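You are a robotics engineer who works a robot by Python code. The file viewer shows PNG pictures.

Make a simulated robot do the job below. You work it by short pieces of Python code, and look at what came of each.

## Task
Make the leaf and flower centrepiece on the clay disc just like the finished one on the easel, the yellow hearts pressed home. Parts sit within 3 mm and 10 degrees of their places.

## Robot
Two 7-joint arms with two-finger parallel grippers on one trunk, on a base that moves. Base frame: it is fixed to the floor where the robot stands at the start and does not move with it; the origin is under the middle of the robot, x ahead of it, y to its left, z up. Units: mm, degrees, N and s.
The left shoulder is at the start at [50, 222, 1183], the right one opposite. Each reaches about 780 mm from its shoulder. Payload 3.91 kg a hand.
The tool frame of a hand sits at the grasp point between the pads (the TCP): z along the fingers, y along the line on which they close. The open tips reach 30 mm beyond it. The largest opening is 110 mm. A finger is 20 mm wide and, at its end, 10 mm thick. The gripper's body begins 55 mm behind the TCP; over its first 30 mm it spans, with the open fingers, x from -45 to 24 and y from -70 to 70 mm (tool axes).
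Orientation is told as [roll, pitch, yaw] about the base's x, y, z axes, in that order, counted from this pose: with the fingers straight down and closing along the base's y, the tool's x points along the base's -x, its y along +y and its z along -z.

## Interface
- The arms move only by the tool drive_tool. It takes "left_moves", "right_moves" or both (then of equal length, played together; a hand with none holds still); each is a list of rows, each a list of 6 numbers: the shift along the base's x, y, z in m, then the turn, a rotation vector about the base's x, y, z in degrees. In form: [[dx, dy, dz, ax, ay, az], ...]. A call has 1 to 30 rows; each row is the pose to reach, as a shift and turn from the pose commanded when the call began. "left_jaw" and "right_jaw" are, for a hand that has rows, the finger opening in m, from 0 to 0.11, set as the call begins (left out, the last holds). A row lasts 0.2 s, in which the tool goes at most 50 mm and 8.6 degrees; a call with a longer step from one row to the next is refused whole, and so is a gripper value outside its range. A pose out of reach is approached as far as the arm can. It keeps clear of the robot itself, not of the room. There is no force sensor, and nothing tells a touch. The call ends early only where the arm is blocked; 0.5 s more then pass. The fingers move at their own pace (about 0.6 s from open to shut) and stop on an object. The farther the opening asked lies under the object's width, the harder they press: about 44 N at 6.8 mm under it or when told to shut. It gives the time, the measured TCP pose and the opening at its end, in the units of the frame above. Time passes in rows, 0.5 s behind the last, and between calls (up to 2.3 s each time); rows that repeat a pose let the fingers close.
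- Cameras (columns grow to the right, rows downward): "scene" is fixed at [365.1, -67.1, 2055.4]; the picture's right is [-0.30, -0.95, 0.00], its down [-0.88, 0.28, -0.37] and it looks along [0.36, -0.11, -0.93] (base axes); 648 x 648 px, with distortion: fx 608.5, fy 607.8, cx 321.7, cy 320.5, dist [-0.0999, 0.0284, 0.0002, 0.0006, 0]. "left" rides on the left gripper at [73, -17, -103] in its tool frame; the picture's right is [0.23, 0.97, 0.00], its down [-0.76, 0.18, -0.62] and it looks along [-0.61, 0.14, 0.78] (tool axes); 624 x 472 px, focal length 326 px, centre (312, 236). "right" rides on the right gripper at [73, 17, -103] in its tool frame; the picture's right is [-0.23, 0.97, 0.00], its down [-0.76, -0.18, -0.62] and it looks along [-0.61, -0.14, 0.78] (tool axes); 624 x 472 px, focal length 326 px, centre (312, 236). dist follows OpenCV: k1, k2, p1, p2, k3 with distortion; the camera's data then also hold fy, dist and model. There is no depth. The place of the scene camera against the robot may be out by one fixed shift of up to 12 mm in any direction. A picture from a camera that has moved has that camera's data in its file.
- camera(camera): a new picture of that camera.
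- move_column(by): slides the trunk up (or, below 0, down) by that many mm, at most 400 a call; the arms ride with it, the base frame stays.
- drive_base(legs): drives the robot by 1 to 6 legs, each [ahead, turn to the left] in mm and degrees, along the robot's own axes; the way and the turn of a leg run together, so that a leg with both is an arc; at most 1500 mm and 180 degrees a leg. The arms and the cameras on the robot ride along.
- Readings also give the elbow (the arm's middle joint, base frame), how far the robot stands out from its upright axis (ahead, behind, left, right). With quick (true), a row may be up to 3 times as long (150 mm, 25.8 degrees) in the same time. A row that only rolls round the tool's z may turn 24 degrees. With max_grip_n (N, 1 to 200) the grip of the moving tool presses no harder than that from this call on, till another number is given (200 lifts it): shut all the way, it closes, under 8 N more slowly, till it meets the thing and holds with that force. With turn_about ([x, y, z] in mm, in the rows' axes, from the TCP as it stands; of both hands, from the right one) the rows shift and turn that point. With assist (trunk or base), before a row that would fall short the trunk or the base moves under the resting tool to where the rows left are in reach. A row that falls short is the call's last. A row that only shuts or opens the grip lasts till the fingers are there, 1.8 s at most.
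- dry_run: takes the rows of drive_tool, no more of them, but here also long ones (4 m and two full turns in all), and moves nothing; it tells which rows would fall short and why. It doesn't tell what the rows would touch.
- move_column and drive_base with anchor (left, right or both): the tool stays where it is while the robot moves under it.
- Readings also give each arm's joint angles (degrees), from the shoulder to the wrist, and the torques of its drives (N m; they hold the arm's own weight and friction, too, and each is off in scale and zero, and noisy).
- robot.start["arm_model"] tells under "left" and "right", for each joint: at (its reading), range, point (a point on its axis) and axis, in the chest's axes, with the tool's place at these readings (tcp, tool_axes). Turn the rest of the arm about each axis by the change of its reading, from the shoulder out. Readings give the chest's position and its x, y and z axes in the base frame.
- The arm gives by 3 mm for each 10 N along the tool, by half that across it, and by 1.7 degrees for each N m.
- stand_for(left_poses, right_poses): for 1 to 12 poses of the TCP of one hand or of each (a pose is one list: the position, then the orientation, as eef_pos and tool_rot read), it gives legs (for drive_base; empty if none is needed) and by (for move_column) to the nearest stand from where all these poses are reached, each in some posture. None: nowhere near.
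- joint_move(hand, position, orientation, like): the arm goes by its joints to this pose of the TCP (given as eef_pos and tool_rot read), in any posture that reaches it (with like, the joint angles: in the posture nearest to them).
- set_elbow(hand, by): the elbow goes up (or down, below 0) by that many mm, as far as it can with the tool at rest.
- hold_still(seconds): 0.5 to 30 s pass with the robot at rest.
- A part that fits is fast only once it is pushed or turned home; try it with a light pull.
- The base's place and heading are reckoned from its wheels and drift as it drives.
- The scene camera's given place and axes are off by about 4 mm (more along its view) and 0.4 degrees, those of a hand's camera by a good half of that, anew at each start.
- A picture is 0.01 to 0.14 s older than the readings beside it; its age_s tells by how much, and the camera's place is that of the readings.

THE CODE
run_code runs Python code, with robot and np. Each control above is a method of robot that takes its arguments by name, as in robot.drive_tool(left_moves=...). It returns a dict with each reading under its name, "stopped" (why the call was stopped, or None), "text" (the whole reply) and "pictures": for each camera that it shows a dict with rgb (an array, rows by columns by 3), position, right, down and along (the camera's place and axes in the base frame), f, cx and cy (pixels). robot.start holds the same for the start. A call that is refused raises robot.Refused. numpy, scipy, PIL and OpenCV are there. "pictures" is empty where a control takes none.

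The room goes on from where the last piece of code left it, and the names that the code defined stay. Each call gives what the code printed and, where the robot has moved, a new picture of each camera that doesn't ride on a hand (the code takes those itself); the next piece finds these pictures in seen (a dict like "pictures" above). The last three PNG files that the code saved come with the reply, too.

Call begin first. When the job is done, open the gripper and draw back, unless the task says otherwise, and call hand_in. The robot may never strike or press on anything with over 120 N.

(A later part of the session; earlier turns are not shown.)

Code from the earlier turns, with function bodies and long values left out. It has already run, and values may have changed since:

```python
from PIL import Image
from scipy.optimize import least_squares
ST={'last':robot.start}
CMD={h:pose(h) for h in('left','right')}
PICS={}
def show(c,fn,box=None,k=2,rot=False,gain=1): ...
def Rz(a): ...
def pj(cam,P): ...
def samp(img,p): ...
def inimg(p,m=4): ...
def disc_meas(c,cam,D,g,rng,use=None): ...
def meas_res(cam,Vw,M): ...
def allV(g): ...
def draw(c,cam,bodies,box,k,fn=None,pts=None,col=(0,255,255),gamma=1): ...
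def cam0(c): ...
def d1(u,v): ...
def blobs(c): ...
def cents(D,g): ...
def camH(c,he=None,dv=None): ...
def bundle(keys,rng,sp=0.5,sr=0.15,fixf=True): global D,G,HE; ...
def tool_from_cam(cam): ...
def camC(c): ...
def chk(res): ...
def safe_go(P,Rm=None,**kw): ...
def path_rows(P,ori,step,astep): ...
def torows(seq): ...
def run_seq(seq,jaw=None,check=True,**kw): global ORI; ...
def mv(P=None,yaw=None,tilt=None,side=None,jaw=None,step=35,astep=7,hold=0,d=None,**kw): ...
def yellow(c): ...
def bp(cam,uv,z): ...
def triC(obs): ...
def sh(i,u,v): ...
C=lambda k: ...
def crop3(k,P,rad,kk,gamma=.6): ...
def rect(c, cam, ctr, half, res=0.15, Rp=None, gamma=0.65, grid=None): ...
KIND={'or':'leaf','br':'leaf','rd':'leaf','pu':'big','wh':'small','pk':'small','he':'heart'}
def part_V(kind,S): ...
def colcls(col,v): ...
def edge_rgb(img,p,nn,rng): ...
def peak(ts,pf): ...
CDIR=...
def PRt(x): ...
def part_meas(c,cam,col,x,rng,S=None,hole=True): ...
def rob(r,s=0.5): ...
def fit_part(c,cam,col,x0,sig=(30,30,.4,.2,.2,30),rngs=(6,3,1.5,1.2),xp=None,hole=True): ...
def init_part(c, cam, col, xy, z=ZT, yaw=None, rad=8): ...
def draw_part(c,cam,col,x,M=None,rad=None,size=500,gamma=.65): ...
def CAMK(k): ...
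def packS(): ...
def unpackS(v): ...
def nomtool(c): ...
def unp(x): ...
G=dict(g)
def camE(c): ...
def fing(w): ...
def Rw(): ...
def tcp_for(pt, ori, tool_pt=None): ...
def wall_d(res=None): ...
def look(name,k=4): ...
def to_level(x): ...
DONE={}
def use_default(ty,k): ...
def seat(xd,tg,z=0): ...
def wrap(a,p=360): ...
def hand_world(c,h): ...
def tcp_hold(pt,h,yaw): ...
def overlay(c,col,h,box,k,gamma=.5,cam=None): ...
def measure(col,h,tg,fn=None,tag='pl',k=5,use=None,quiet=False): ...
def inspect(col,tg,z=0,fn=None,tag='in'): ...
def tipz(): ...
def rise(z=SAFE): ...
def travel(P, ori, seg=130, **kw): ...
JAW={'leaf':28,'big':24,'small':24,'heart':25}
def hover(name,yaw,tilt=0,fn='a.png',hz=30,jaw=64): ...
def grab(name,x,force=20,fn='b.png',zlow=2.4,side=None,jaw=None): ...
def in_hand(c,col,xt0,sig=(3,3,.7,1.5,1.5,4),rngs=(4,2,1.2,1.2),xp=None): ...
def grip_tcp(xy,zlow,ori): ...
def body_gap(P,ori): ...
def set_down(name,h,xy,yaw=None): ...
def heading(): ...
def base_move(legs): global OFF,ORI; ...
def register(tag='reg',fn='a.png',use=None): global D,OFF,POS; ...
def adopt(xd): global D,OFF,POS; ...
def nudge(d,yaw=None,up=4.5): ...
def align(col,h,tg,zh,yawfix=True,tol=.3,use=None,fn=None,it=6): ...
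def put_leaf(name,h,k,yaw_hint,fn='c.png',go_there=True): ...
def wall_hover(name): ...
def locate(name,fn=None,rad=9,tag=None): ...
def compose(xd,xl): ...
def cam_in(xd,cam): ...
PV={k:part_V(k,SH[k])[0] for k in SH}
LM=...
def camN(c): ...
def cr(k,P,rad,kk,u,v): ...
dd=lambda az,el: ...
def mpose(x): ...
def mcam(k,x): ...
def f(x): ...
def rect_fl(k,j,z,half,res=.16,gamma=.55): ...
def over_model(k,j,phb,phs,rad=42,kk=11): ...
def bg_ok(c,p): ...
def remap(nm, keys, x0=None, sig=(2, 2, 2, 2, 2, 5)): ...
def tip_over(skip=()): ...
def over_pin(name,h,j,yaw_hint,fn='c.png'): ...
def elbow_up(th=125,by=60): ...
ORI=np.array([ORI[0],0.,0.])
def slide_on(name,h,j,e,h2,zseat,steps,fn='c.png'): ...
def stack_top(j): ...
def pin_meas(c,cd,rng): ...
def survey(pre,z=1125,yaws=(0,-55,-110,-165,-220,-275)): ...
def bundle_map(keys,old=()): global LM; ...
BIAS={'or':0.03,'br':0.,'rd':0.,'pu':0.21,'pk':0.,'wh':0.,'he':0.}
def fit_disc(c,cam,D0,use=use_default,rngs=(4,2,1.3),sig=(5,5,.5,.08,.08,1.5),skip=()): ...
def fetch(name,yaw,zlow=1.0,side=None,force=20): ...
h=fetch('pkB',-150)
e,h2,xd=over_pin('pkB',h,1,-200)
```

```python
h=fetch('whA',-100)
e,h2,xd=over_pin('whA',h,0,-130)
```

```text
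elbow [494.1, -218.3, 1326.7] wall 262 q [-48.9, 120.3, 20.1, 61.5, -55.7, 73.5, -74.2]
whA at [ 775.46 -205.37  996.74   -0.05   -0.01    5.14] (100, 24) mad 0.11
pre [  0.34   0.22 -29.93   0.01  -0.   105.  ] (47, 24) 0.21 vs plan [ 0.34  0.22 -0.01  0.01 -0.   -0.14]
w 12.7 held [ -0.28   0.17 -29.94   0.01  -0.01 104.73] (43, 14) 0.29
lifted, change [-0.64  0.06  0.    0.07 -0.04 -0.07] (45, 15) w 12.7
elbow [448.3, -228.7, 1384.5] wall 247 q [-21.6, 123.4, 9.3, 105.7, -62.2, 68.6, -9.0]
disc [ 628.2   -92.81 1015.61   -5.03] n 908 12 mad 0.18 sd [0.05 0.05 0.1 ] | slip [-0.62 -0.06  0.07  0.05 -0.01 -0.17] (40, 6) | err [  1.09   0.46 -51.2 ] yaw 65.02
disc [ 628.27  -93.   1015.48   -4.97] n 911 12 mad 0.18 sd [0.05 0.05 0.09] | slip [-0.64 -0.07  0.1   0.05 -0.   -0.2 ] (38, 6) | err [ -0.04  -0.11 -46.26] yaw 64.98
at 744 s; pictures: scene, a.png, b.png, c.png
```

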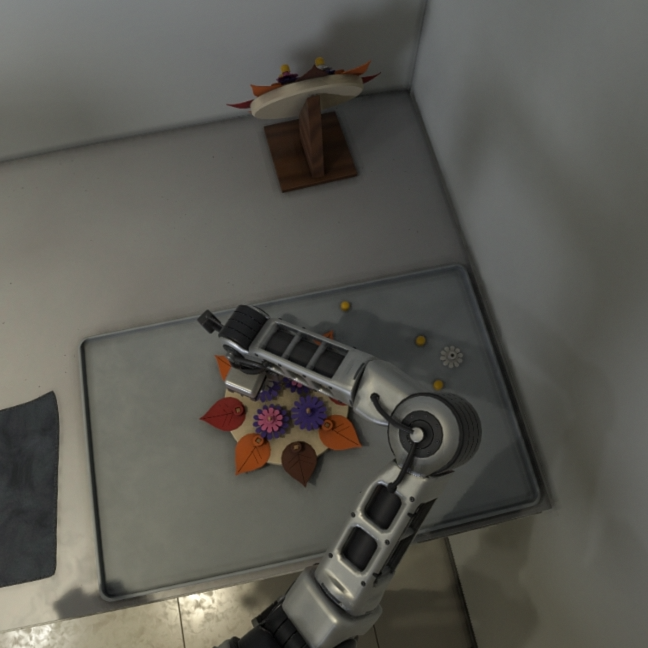

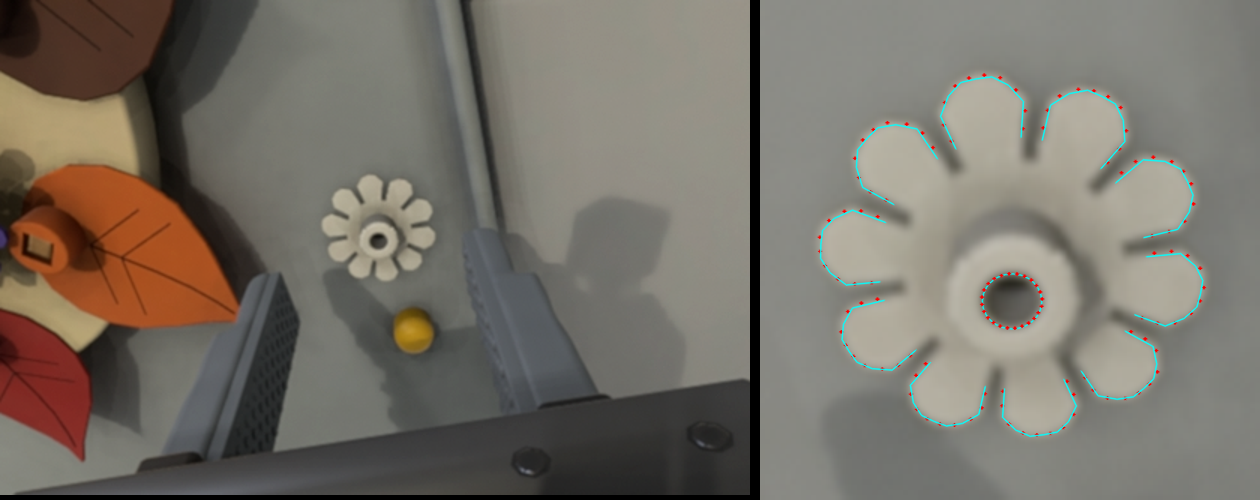

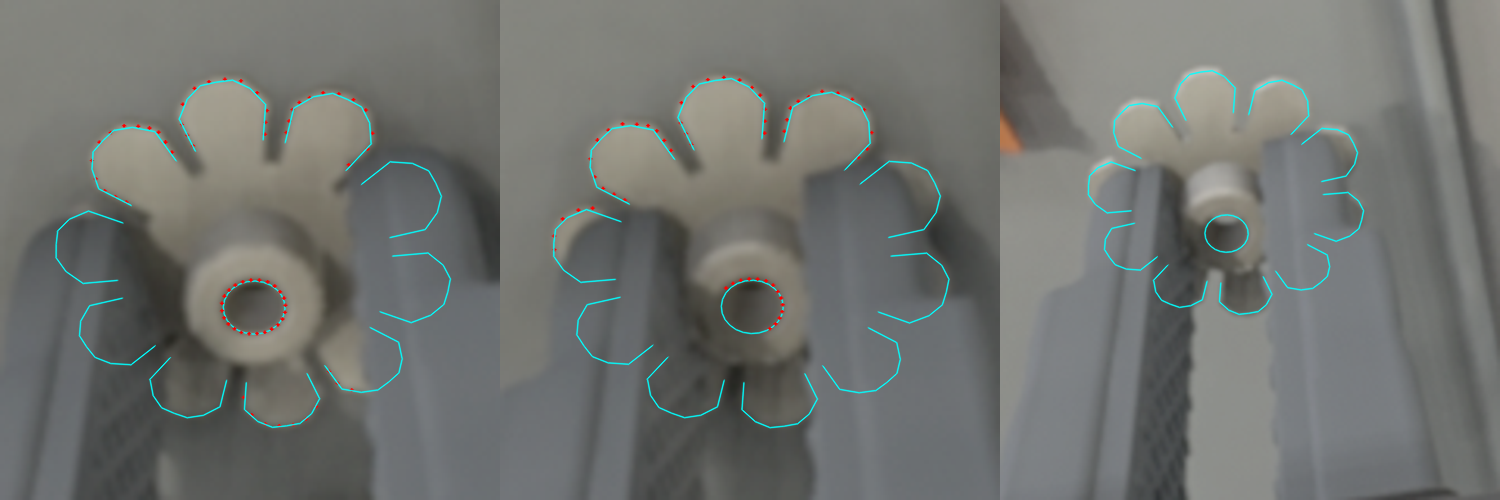

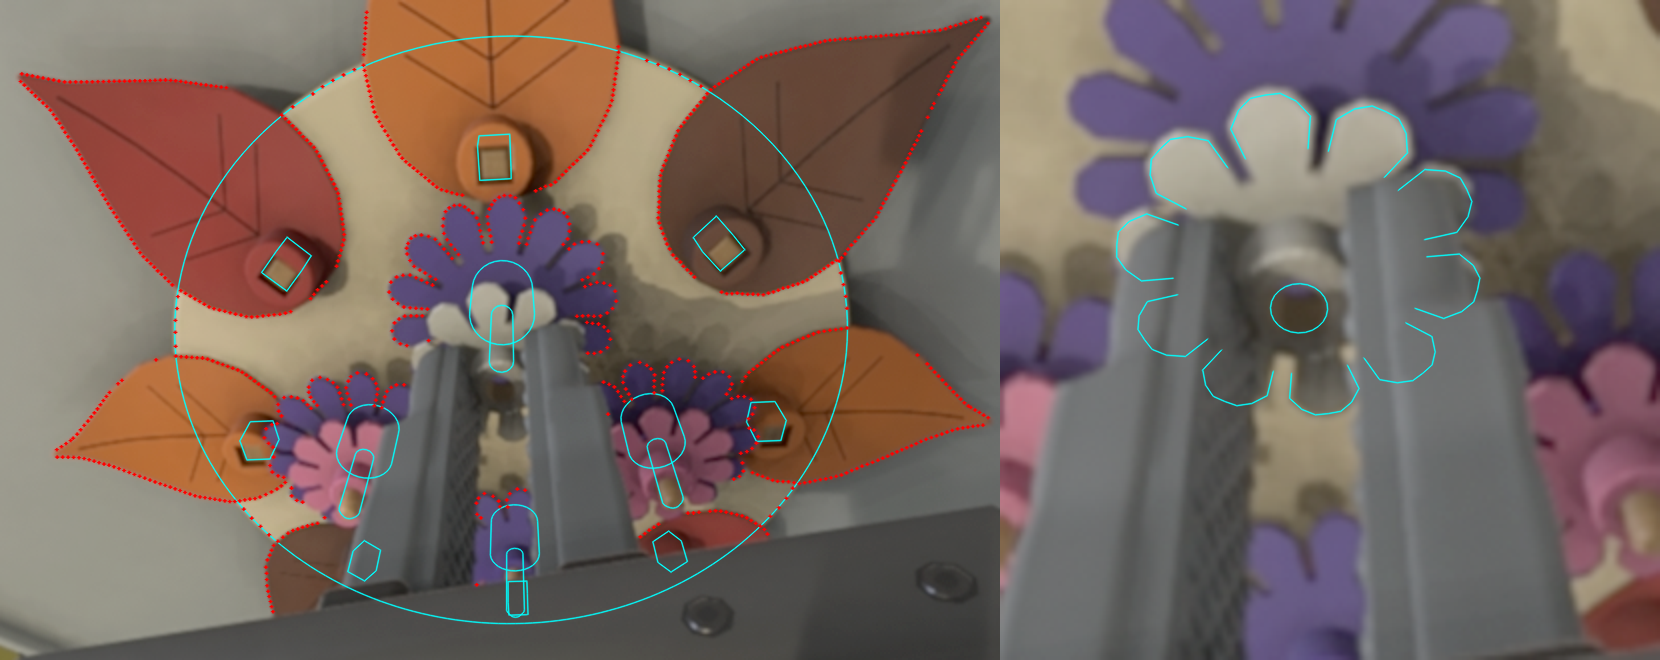

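```python
slide_on('whA',h,0,e,h2,26.8,[38.5],fn='d.png')
h=fetch('whB',-100)
e,h2,xd=over_pin('whB',h,2,-130)
```

```text
disc [ 628.12  -93.   1015.25   -5.03] n 942 12 mad 0.19 sd [0.05 0.05 0.09] | slip [-0.62 -0.07  0.23  0.07  0.03 -0.36] (34, 5) | err [ -0.27  -0.03 -38.79] yaw 64.98
disc [ 628.24  -92.79 1014.93   -5.03] n 951 11 mad 0.19 sd [0.05 0.05 0.09] | slip [-0.54 -0.12  0.11  0.04 -0.   -0.19] (36, 6) | err [ -0.25  -0.07 -27.55] yaw 64.98
whA off [0.69 0.11 1.17] z 27.96564307879649 tilt [-0.39  1.09] phase 16.1 [87, 91]
elbow [358.6, -309.3, 1318.9] wall 157 q [30.4, 110.2, -55.8, 69.7, -64.5, 75.4, -96.2]
whB at [ 620.82 -402.34  996.82   -0.04   -0.01    9.7 ] (100, 24) mad 0.12
pre [ -0.65   0.1  -29.9    0.     0.   109.65] (52, 24) 0.24 vs plan [-0.65  0.1  -0.01  0.    0.   -0.05]
w 13.2 held [ -0.55   0.22 -29.9   -0.    -0.   109.6 ] (49, 12) 0.30
lifted, change [ 0.63 -0.06  0.07  0.03  0.1   0.13] (29, 3) w 12.9
elbow [368.3, -276.6, 1380.1] wall 190 q [12.3, 121.0, -22.6, 120.1, -66.2, 68.9, -7.5]
disc [ 628.46  -92.45 1015.35   -5.04] n 989 10 mad 0.17 sd [0.04 0.03 0.09] | slip [-0.49 -0.09 -0.02  0.03 -0.    0.04] (44, 6) | err [  0.99   0.75 -50.76] yaw -115.05
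disc [ 627.96  -93.19 1015.73   -5.05] n 1026 10 mad 0.17 sd [0.04 0.03 0.09] | slip [-0.47 -0.16 -0.    0.06  0.01 -0.17] (37, 6) | err [ -0.67  -0.37 -46.83] yaw -115.02
disc [ 627.82  -93.16 1014.97   -5.08] n 1017 10 mad 0.17 sd [0.04 0.03 0.09] | slip [-0.46 -0.15 -0.02  0.05  0.01 -0.15] (38, 6) | err [ -0.01  -0.51 -47.17] yaw -115.03
disc [ 628.22  -93.11 1015.24   -5.09] n 1019 10 mad 0.16 sd [0.04 0.03 0.09] | slip [-0.47 -0.15 -0.01  0.05  0.   -0.15] (40, 6) | err [  0.09   0.24 -46.93] yaw -115.01
at 774 s; pictures: scene, a.png, b.png, c.png
```

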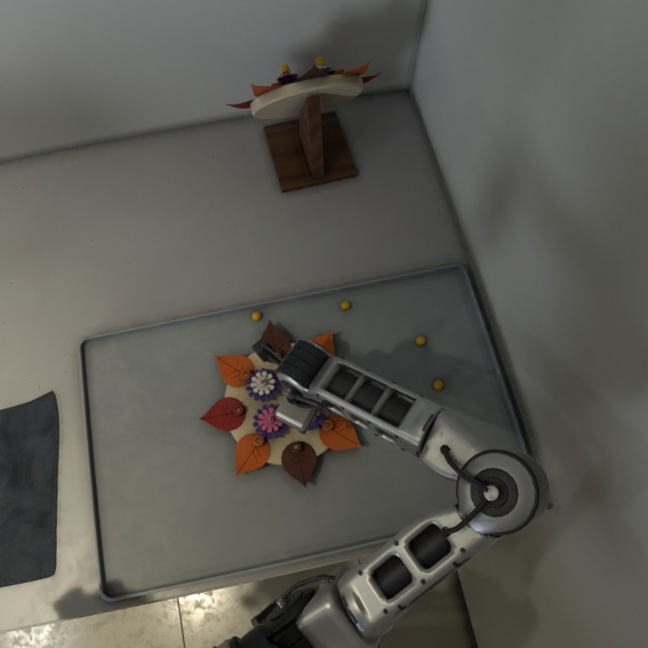

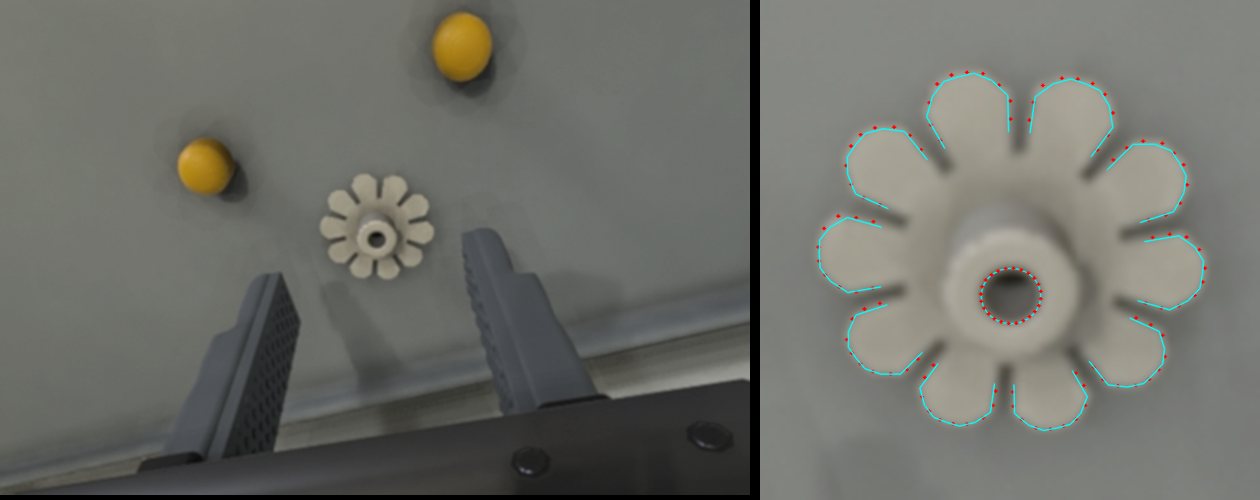

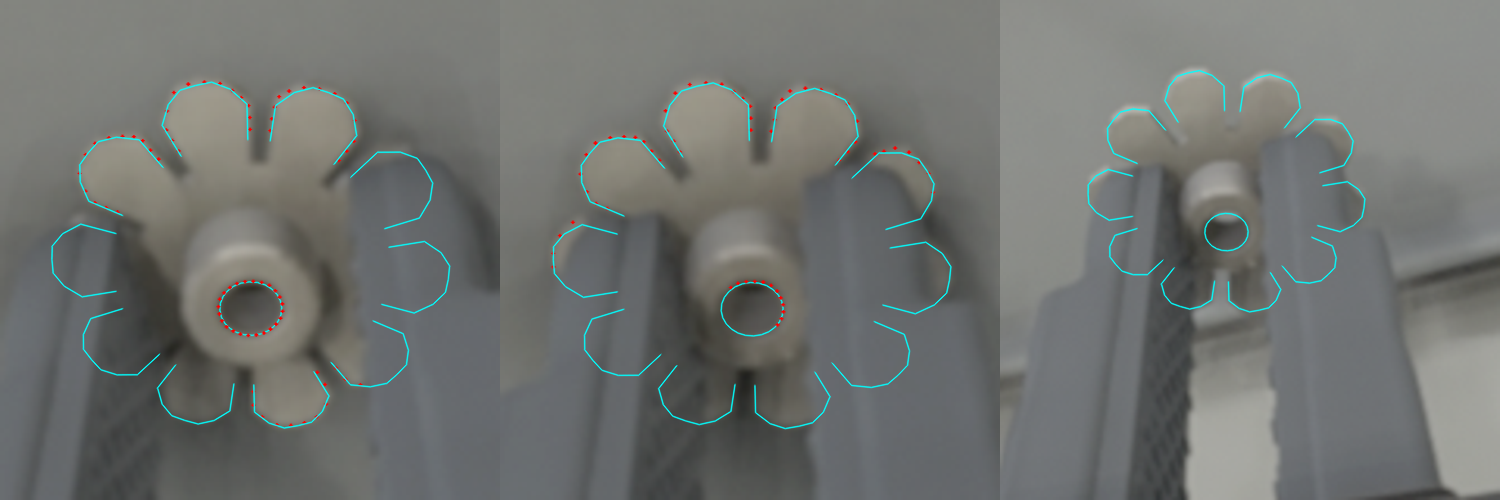

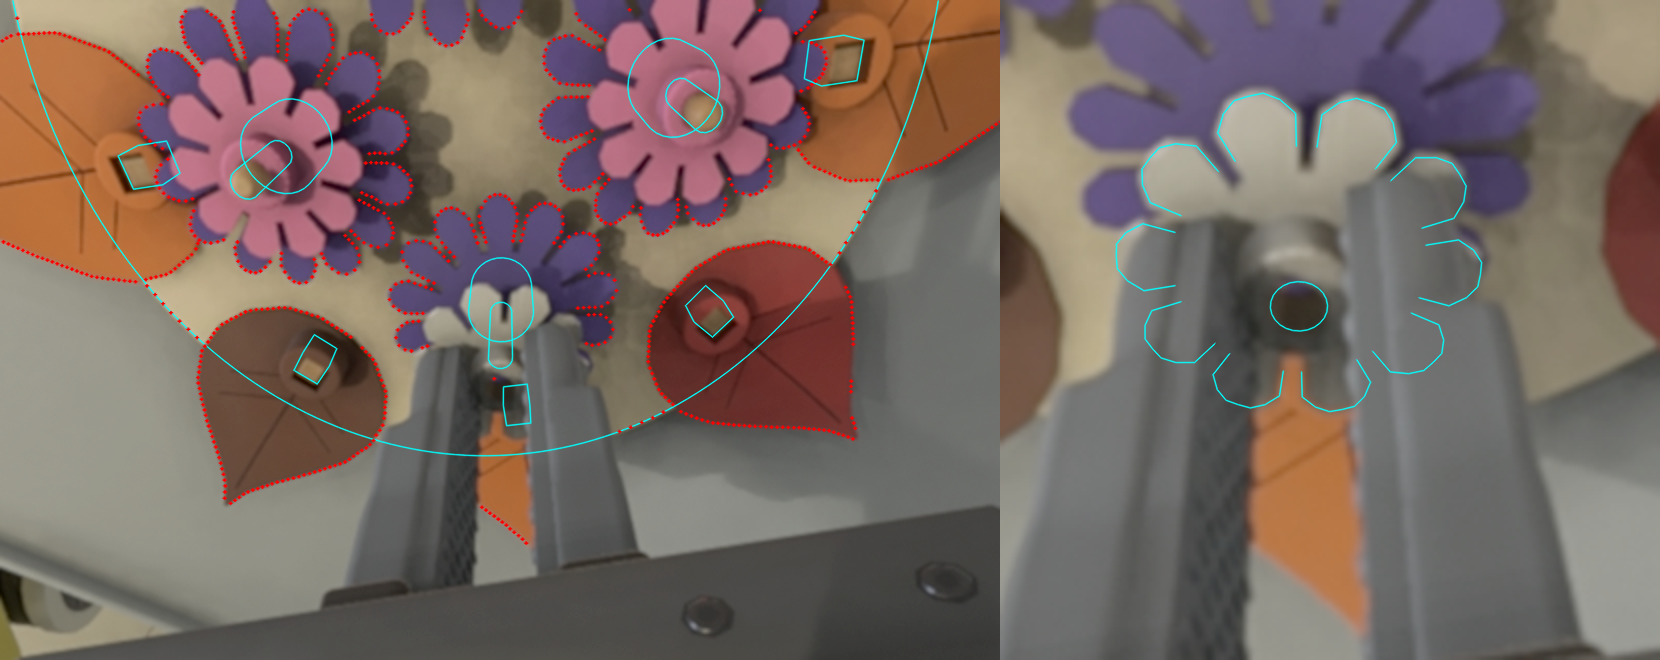

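```python
slide_on('whB',h,2,e,h2,26.8,[38.5],fn='d.png')
h=fetch('heC',-100,zlow=0.8,force=30)
e,h2,xd=over_pin('heC',h,2,-130)
```

```text
disc [ 627.68  -93.36 1015.53   -5.  ] n 1074 10 mad 0.17 sd [0.04 0.03 0.08] | slip [-0.46 -0.08  0.11  0.06  0.02 -0.12] (38, 5) | err [  0.02   0.03 -38.36] yaw -115.05
disc [ 627.64  -93.39 1014.92   -5.05] n 1109 10 mad 0.19 sd [0.03 0.03 0.07] | slip [-0.38 -0.01  0.06 -0.    0.01  0.1 ] (31, 5) | err [ -0.29   0.07 -27.82] yaw -115.03
whB off [ 0.36 -0.14  1.34] z 28.136319015330958 tilt [-0.26  0.82] phase 16.0 [86, 89]
elbow [310.1, -310.0, 1343.1] wall 151 q [40.2, 119.5, -65.5, 90.2, -66.5, 70.6, -86.4]
heC at [ 577.07 -358.06  996.85    0.04    0.01    0.  ] (82, 0) mad 0.23
pre [ -0.59   0.31 -29.65   0.01   0.02 100.  ] (97, 0) 0.27 vs plan [-0.59  0.31  0.03  0.01  0.02  0.  ]
w 14.8 held [ -0.12   0.02 -29.64   0.02   0.03 100.  ] (78, 0) 0.36
lifted, change [-0.07  0.1   0.21  0.06  0.2  -0.  ] (75, 0) w 14.8
elbow [369.7, -288.0, 1362.8] wall 179 q [15.6, 116.5, -22.5, 120.2, -69.7, 73.4, -9.8]
disc [ 628.51  -93.92 1015.68   -5.04] n 970 10 mad 0.20 sd [0.04 0.04 0.09] | slip [-0.08 -0.07 -0.07  0.07 -0.02 -0.  ] (62, 0) | err [  1.38  -0.54 -50.86] yaw -110.02
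disc [ 627.72  -93.24 1015.5    -5.01] n 1020 10 mad 0.19 sd [0.04 0.03 0.08] | slip [-0.13  0.01 -0.03  0.04 -0.01 -0.  ] (55, 0) | err [ -0.98   0.44 -46.58] yaw -109.98
disc [ 628.07  -93.16 1015.5    -5.  ] n 1007 10 mad 0.19 sd [0.04 0.03 0.08] | slip [-0.15  0.06 -0.02  0.06 -0.02 -0.  ] (54, 0) | err [  0.13   0.13 -46.56] yaw -109.99
at 802 s; pictures: scene, a.png, b.png, c.png
```

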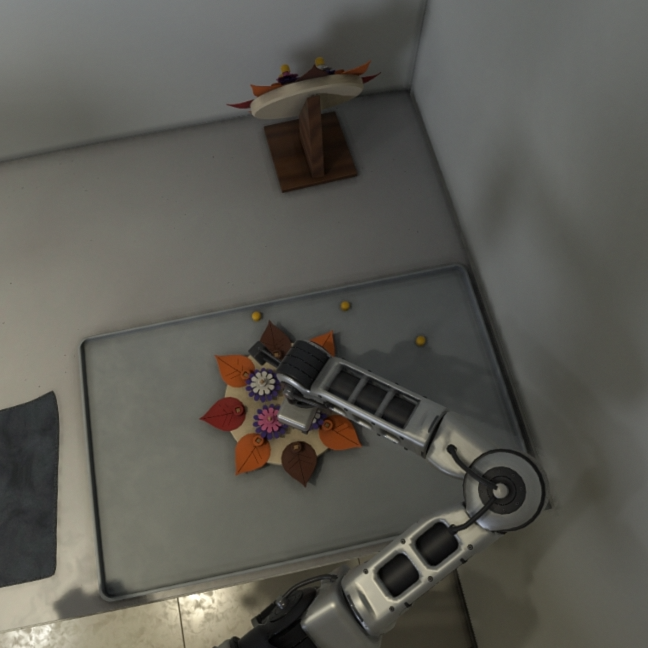

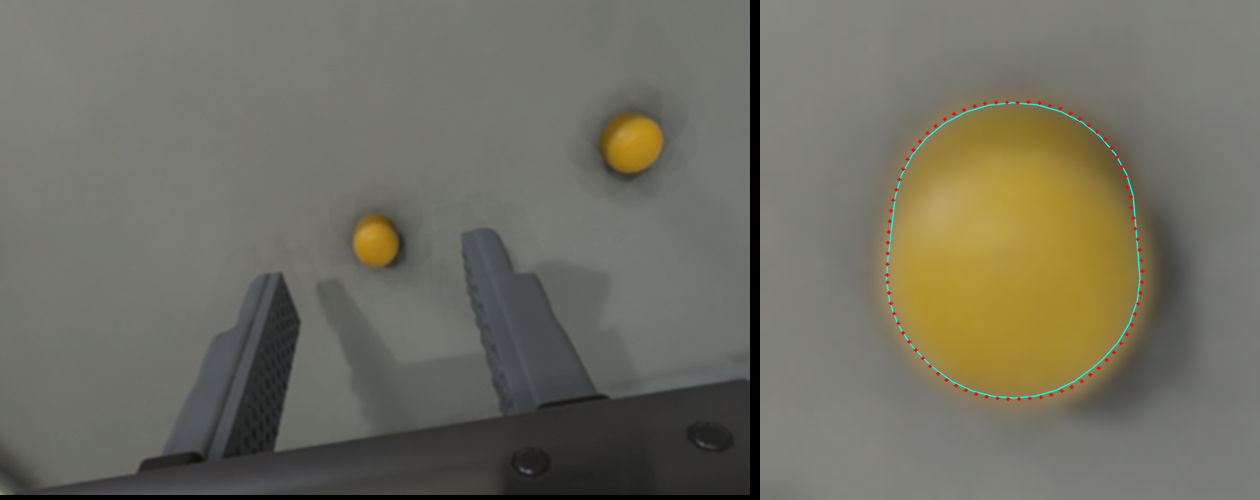

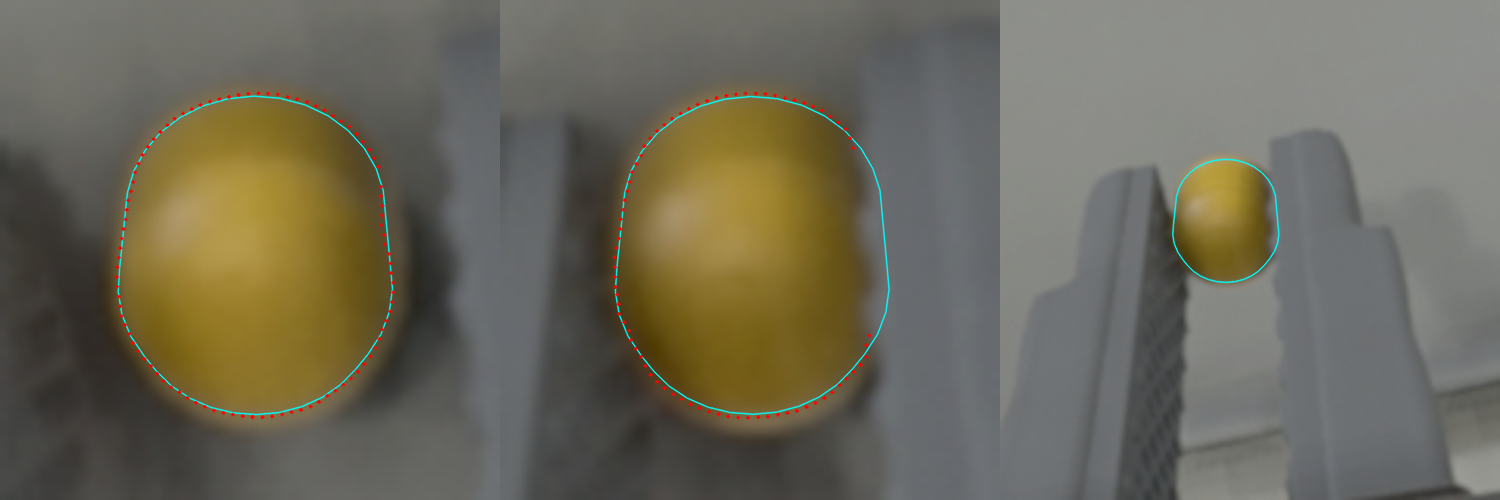

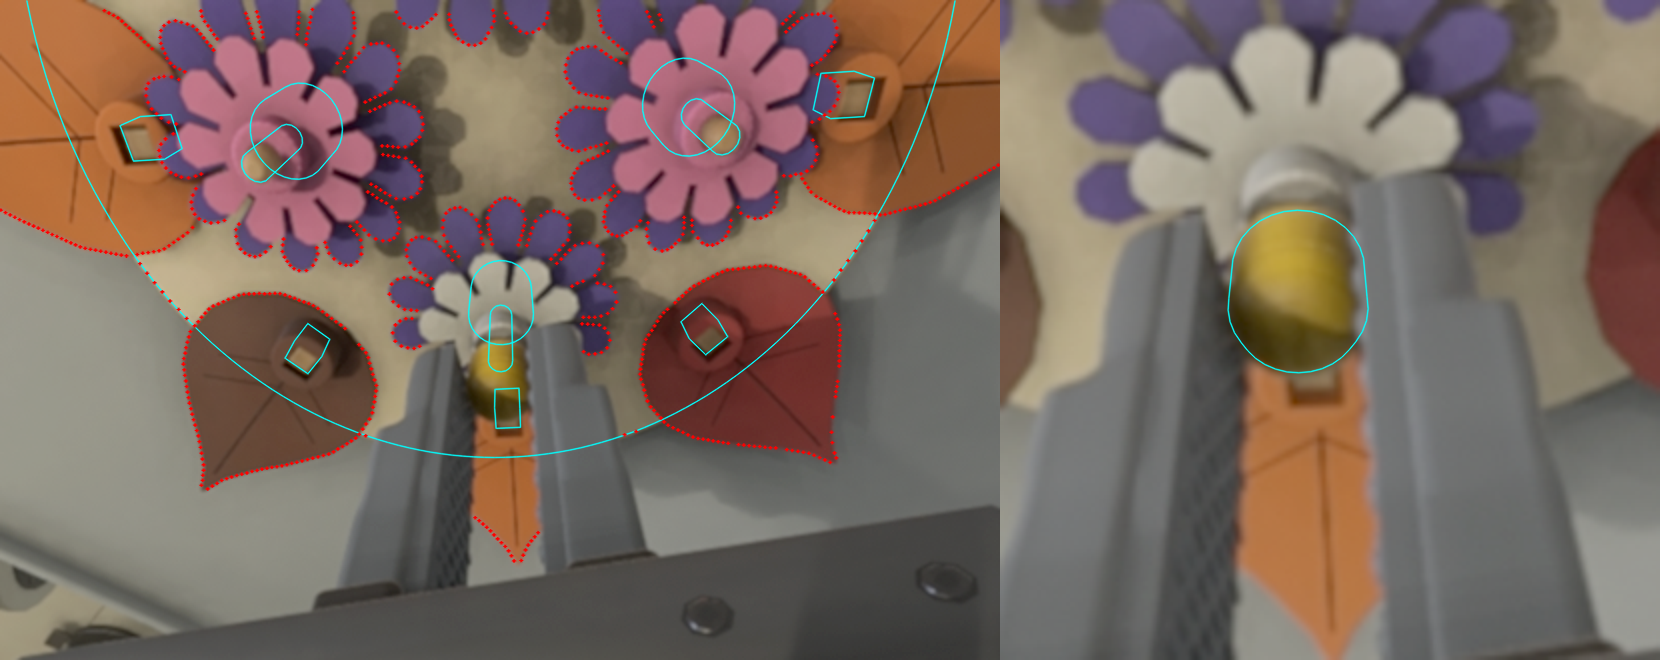

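```python
tg=('pin',2);zc=-e[2]
for z in(42,40,38.5,37,35.5):
    res=mv(d=[0,0,z-zc],step=1.);zc=z
    e,ey,h3,xd=measure('he',h,tg,fn='c.png',quiet=True);print('cmd',z,'got %.2f'%-e[2],e[:2],'slip',(h3-h)[:3],res['right_joint torques'],res['right_grip_width'])
    if -e[2]-z>2.2 or abs(h3[2]-h[2])>1.2:break
```

```text
cmd 42 got 42.35 [-0.01  0.11] slip [-0.16  0.06  0.01] [3.06, 7.75, 4.23, -1.76, -0.04, -0.09, 0.11] 14.8
cmd 40 got 40.11 [-0.13  0.07] slip [-0.19  0.13  0.22] [2.95, 7.96, 4.13, -1.7, -0.03, -0.07, 0.07] 14.8
cmd 38.5 got 39.04 [-0.18  0.11] slip [-0.06  0.    0.22] [3.03, 7.79, 4.2, -1.53, -0.06, -0.08, 0.09] 14.8
cmd 37 got 37.10 [-0.16  0.01] slip [-0.15  0.17  0.45] [3.21, 7.94, 4.13, -1.89, -0.02, -0.1, 0.08] 14.8
cmd 35.5 got 36.58 [-0.11 -0.1 ] slip [-0.11  0.12  0.48] [2.88, 7.58, 3.96, -1.8, -0.04, -0.07, 0.03] 14.8
at 806 s; pictures: scene, c.png
```

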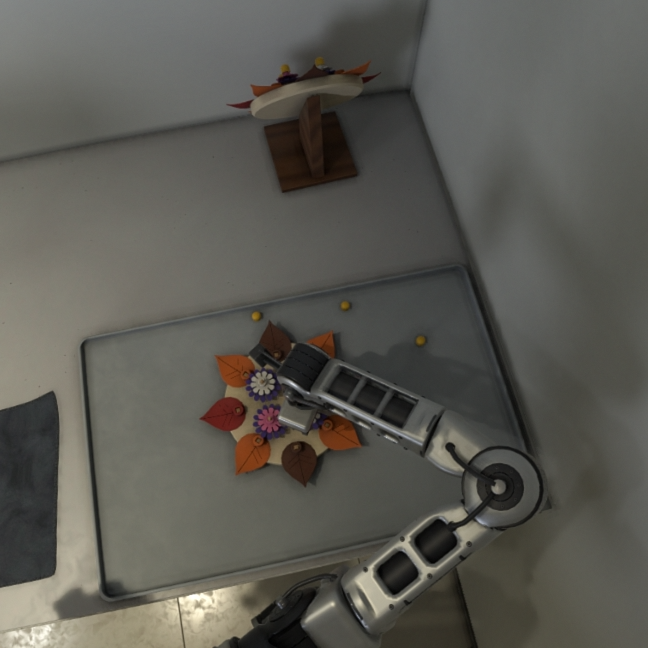

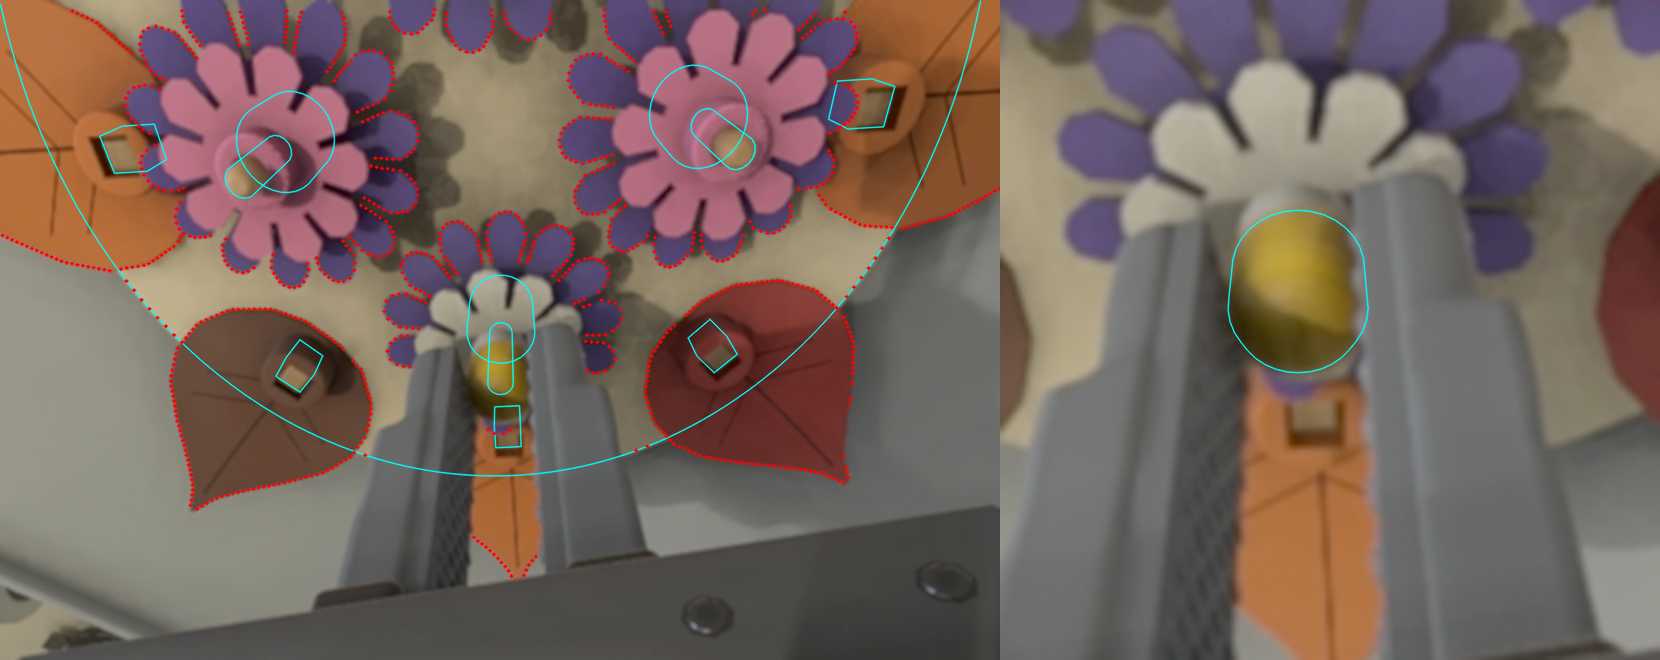

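```python
for z in (34,32.5,31):
    res=mv(d=[0,0,z-zc],step=1.);zc=z
    e,ey,h3,xd=measure('he',h,tg,fn='c.png',quiet=True)
    print('cmd',z,'meas %.2f'%-e[2],'xy',e[:2],'slip',(h3-h)[:3],'disc z %.2f'%xd[2],res['right_eef_pos'] if 'right_eef_pos' in res else '',res['stopped'])
print(res['text'])
```

```text
cmd 34 meas 36.44 xy [-0.03 -0.17] slip [-0.16  0.18  0.49] disc z 1013.76 [593.7, -122.2, 1081.2] None
cmd 32.5 meas 36.41 xy [-0.06 -0.14] slip [-0.1   0.07  0.47] disc z 1012.67 [593.7, -122.2, 1081.2] None
cmd 31 meas 36.33 xy [-0.04 -0.08] slip [-0.14  0.15  0.51] disc z 1011.78 [593.7, -122.2, 1081.2] None
time: 807.0
left_eef_pos: [383.2, 463.6, 1382.0]
left_tool_rot: [0.1, -0.3, 21.9]
left_grip_width: 109.9
left_joint angles: [148.5, 41.5, -101.8, 92.0, -44.0, 115.1, -123.5]
left_joint torques: [7.87, -2.23, 3.96, -2.78, 0.04, 0.16, -0.05]
left_elbow: [168.0, 594.7, 1438.7]
right_eef_pos: [593.7, -122.2, 1081.2]
right_tool_rot: [0.2, 0.0, -130.0]
right_grip_width: 14.8
right_joint angles: [14.3, 115.2, -23.5, 120.3, -72.0, 71.6, -9.1]
right_joint torques: [0.95, 5.78, 1.98, -0.88, -0.13, -0.35, 0.11]
right_elbow: [375.6, -287.4, 1356.2]
right joints allow a turn about the tool's z of: [200.0, -160.0]
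trunk travel left (down, up): [-479.0, 4.0]
robot x, y, heading: [152.8, 154.8, 21.9]
stands out: [401.0, 293.0, 473.0, 562.0]
chest position: [152.8, 156.2, 1235.6]
chest axes: [[0.9284, 0.3716, 0.0007], [-0.3716, 0.9284, -0.0007], [-0.0009, 0.0004, 1.0]]
at 807 s; pictures: scene, c.png
```

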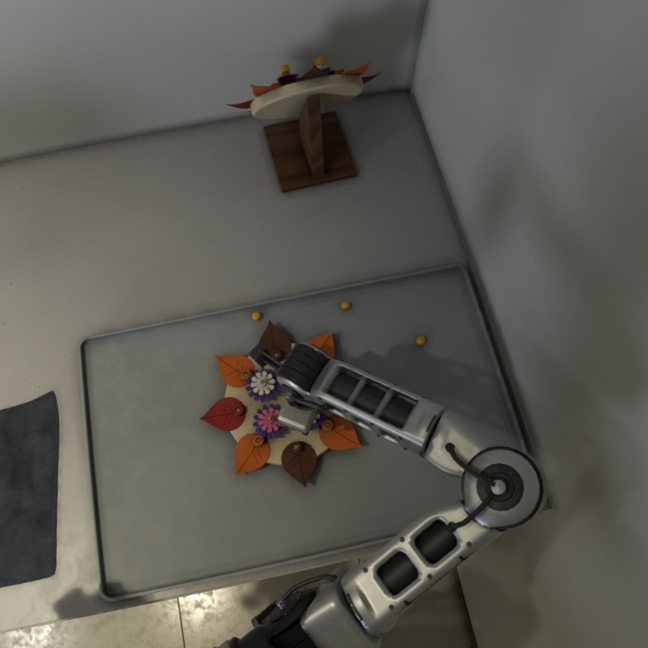

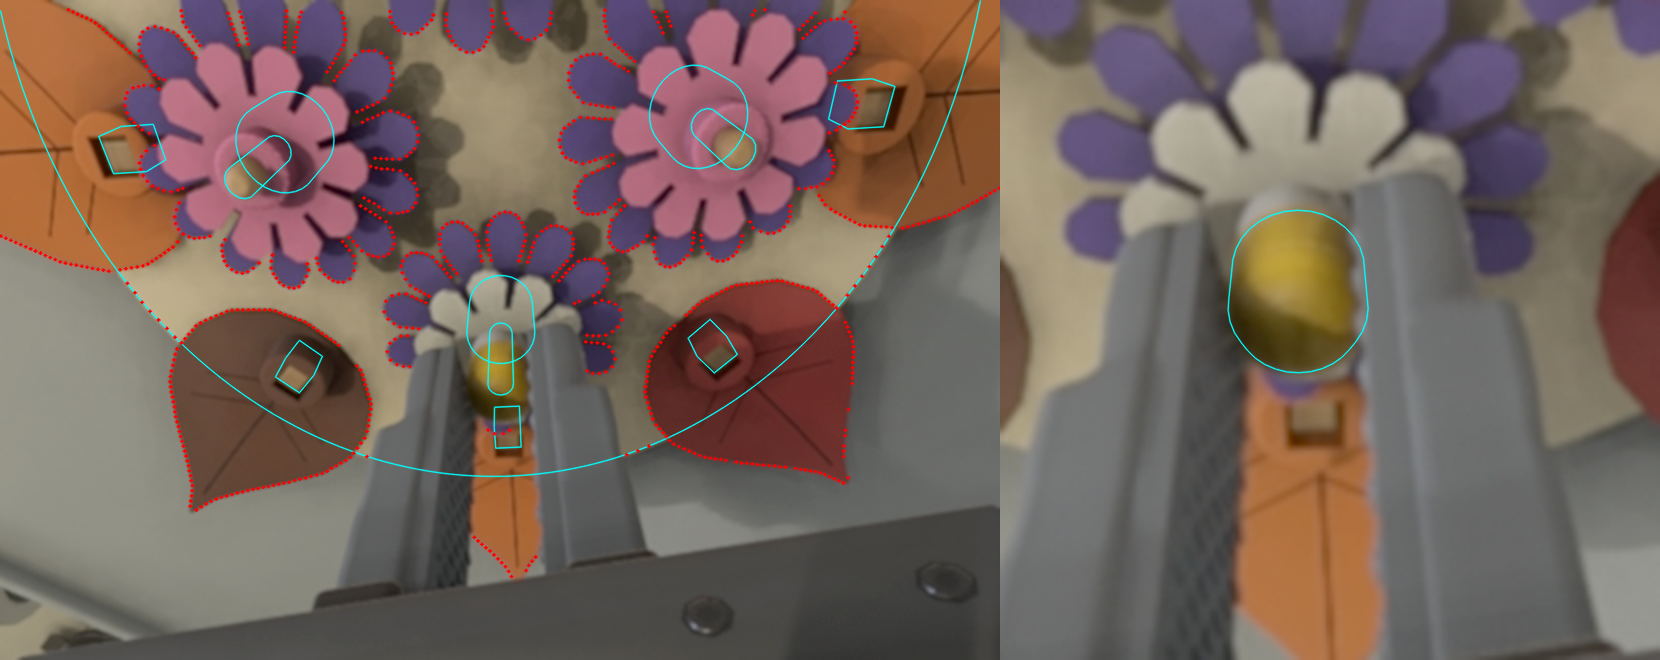

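```python
r=robot.hold_still(seconds=0.5);print(r['text'])
```

```text
time: 807.5
left_eef_pos: [383.1, 463.7, 1381.9]
left_tool_rot: [0.1, -0.3, 21.9]
left_grip_width: 109.9
left_joint angles: [148.5, 41.5, -101.8, 92.0, -44.0, 115.1, -123.5]
left_joint torques: [7.75, -2.15, 3.9, -2.79, 0.05, 0.18, -0.04]
left_elbow: [168.0, 594.7, 1438.7]
right_eef_pos: [593.7, -122.2, 1081.2]
right_tool_rot: [0.2, 0.0, -130.1]
right_grip_width: 14.8
right_joint angles: [14.3, 115.2, -23.5, 120.3, -72.0, 71.6, -9.0]
right_joint torques: [1.02, 6.64, 2.24, -0.72, 0.04, -0.24, 0.09]
right_elbow: [375.6, -287.4, 1356.2]
trunk travel left (down, up): [-479.0, 4.0]
robot x, y, heading: [152.9, 154.8, 21.9]
stands out: [401.0, 293.0, 473.0, 562.0]
chest position: [152.8, 156.2, 1235.5]
chest axes: [[0.9284, 0.3716, 0.0007], [-0.3716, 0.9284, -0.0007], [-0.0009, 0.0004, 1.0]]
at 808 s; pictures: scene
```

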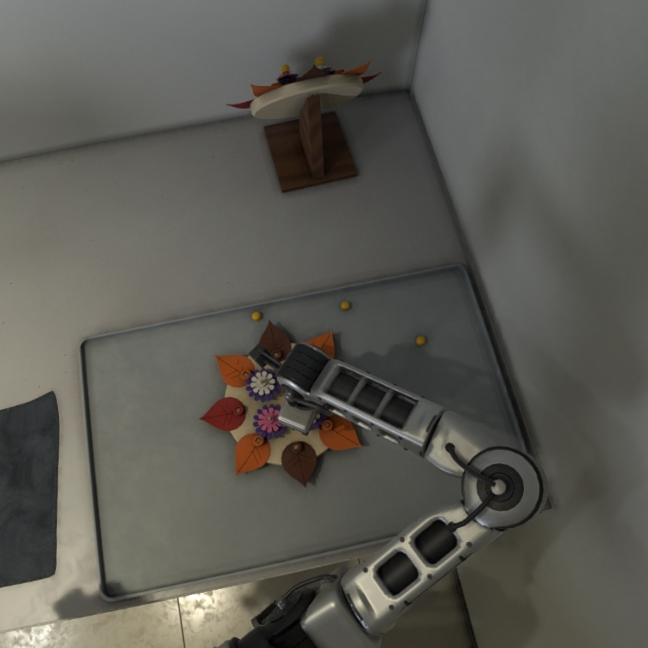

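```python
for z in (34,36.3,37.3,38.3):
    res=mv(d=[0,0,z-zc],step=1.,hold=2);zc=z
    e,ey,h3,xd=measure('he',h,tg,fn='c.png',quiet=True)
    print('cmd',z,'meas %.2f'%-e[2],'xy',e[:2],'slip',(h3-h)[:3],'disc z %.2f'%xd[2],res['right_eef_pos'],'cmd z %.2f'%CMD['right'][0][2],res['right_joint torques'],res['time'])
```

```text
cmd 34 meas 36.35 xy [-0.14 -0.02] slip [-0.13  0.14  0.52] disc z 1013.99 [593.7, -122.3, 1081.2] cmd z 1079.12 [2.07, 7.21, 2.85, -1.37, 0.07, -0.15, 0.03] 808.6
cmd 36.3 meas 36.83 xy [-0.03  0.04] slip [-0.13  0.23  0.42] disc z 1014.95 [593.7, -122.3, 1081.6] cmd z 1081.42 [3.31, 8.22, 4.11, -1.85, 0.06, -0.05, 0.06] 809.7
cmd 37.3 meas 36.86 xy [-0.03  0.04] slip [-0.13  0.2   0.5 ] disc z 1015.66 [593.7, -122.3, 1081.6] cmd z 1082.42 [3.27, 8.13, 4.33, -1.84, 0.06, -0.02, 0.03] 810.4
cmd 38.3 meas 36.89 xy [-0.04  0.04] slip [-0.11  0.18  0.44] disc z 1016.39 [593.7, -122.3, 1081.6] cmd z 1083.42 [3.96, 8.74, 4.88, -2.25, -0.03, 0.01, 0.05] 811.1
at 811 s; pictures: scene, c.png
```

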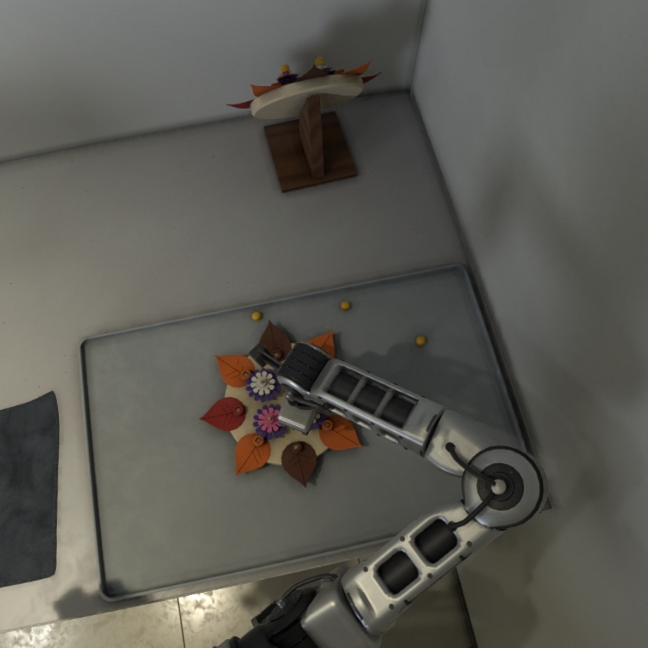

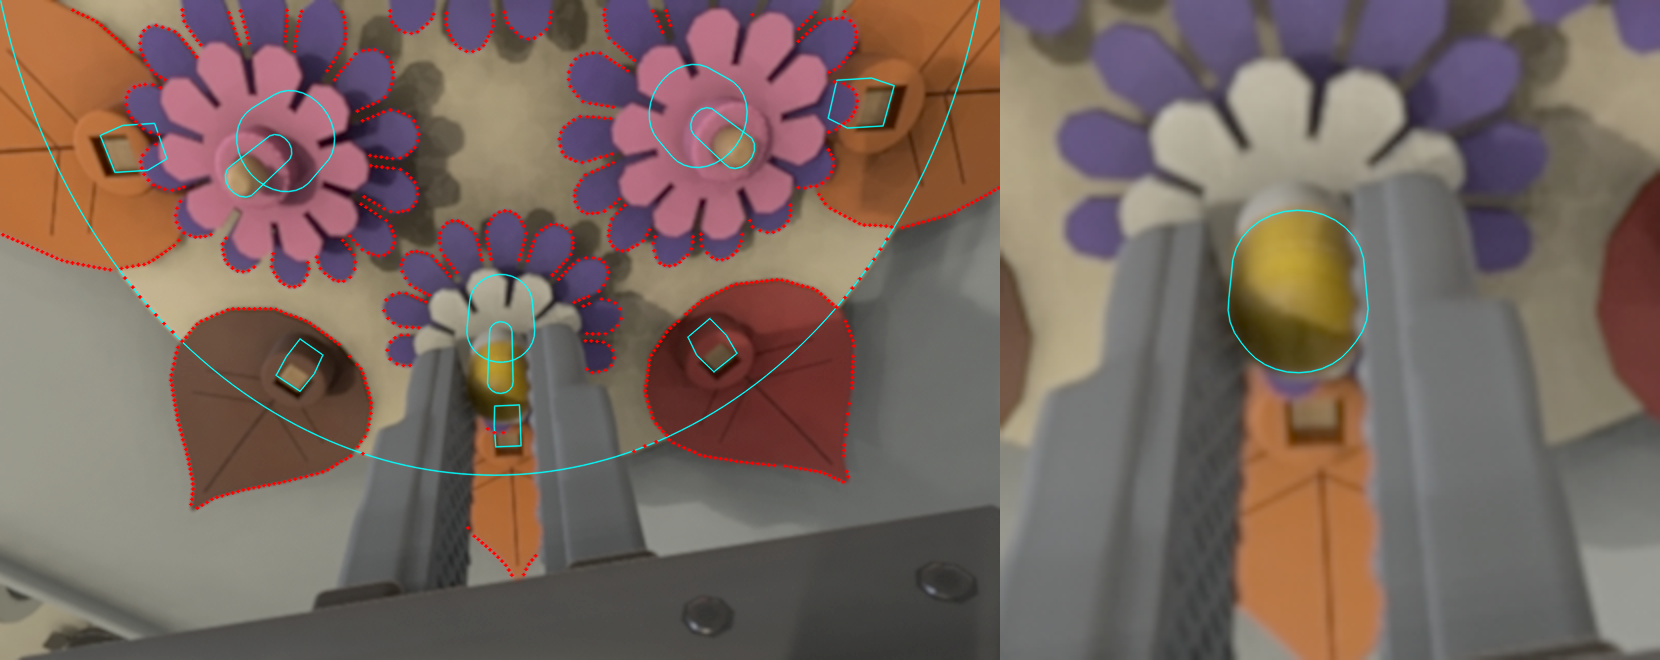

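```python
res=mv(d=[0,0,33-zc],step=1.5,hold=1);zc=33;print(res['right_eef_pos'])
res=mv(d=[0,0,36.4-zc],step=1.5,hold=1);zc=36.4;print(res['right_eef_pos'])
mv(jaw=24,hold=2);DONE.setdefault(tg,[]).append('heC')
def after_heart(name,j,fn='c.png'):
    mv(d=[0,0,22],step=6);mv(d=[0,0,12],jaw=90,hold=2);look('q0')
    S0=Rz(45+90*j)@[G['rn'],0,37]
    mv(yaw=ORI[0]+(50 if ORI[0]<-140 else -50));look('q1')
    x,cds,Ms=remap(name,['q0','q1'],np.r_[S0,0,0,0])
    print(name,'off',x[:3]-S0,'z',x[2],'tilt',x[3:5],[len(m) for m in Ms.values()])
    S2=Image.new('RGB',(1660,660));S2.paste(show(PICS['q1'],None,(62,0,562,330),2,gain=1.2),(0,0));S2.paste(draw_part(PICS['q1'],cds['q1'],'he',x,Ms['q1'],size=660),(1000,0));S2.save(fn)
after_heart('heC',2)
print(chk(ST['last']))
```

```text
[593.6, -122.3, 1081.6]
[593.7, -122.3, 1081.6]
heC off [ 0.31 -0.03  0.1 ] z 37.09972928831635 tilt [ 0.54 -2.18] [77, 75]
elbow [362.9, -270.5, 1399.6] wall 196 q [11.7, 124.3, -20.9, 118.9, -61.8, 69.3, 35.5]
at 818 s; pictures: scene, c.png
```

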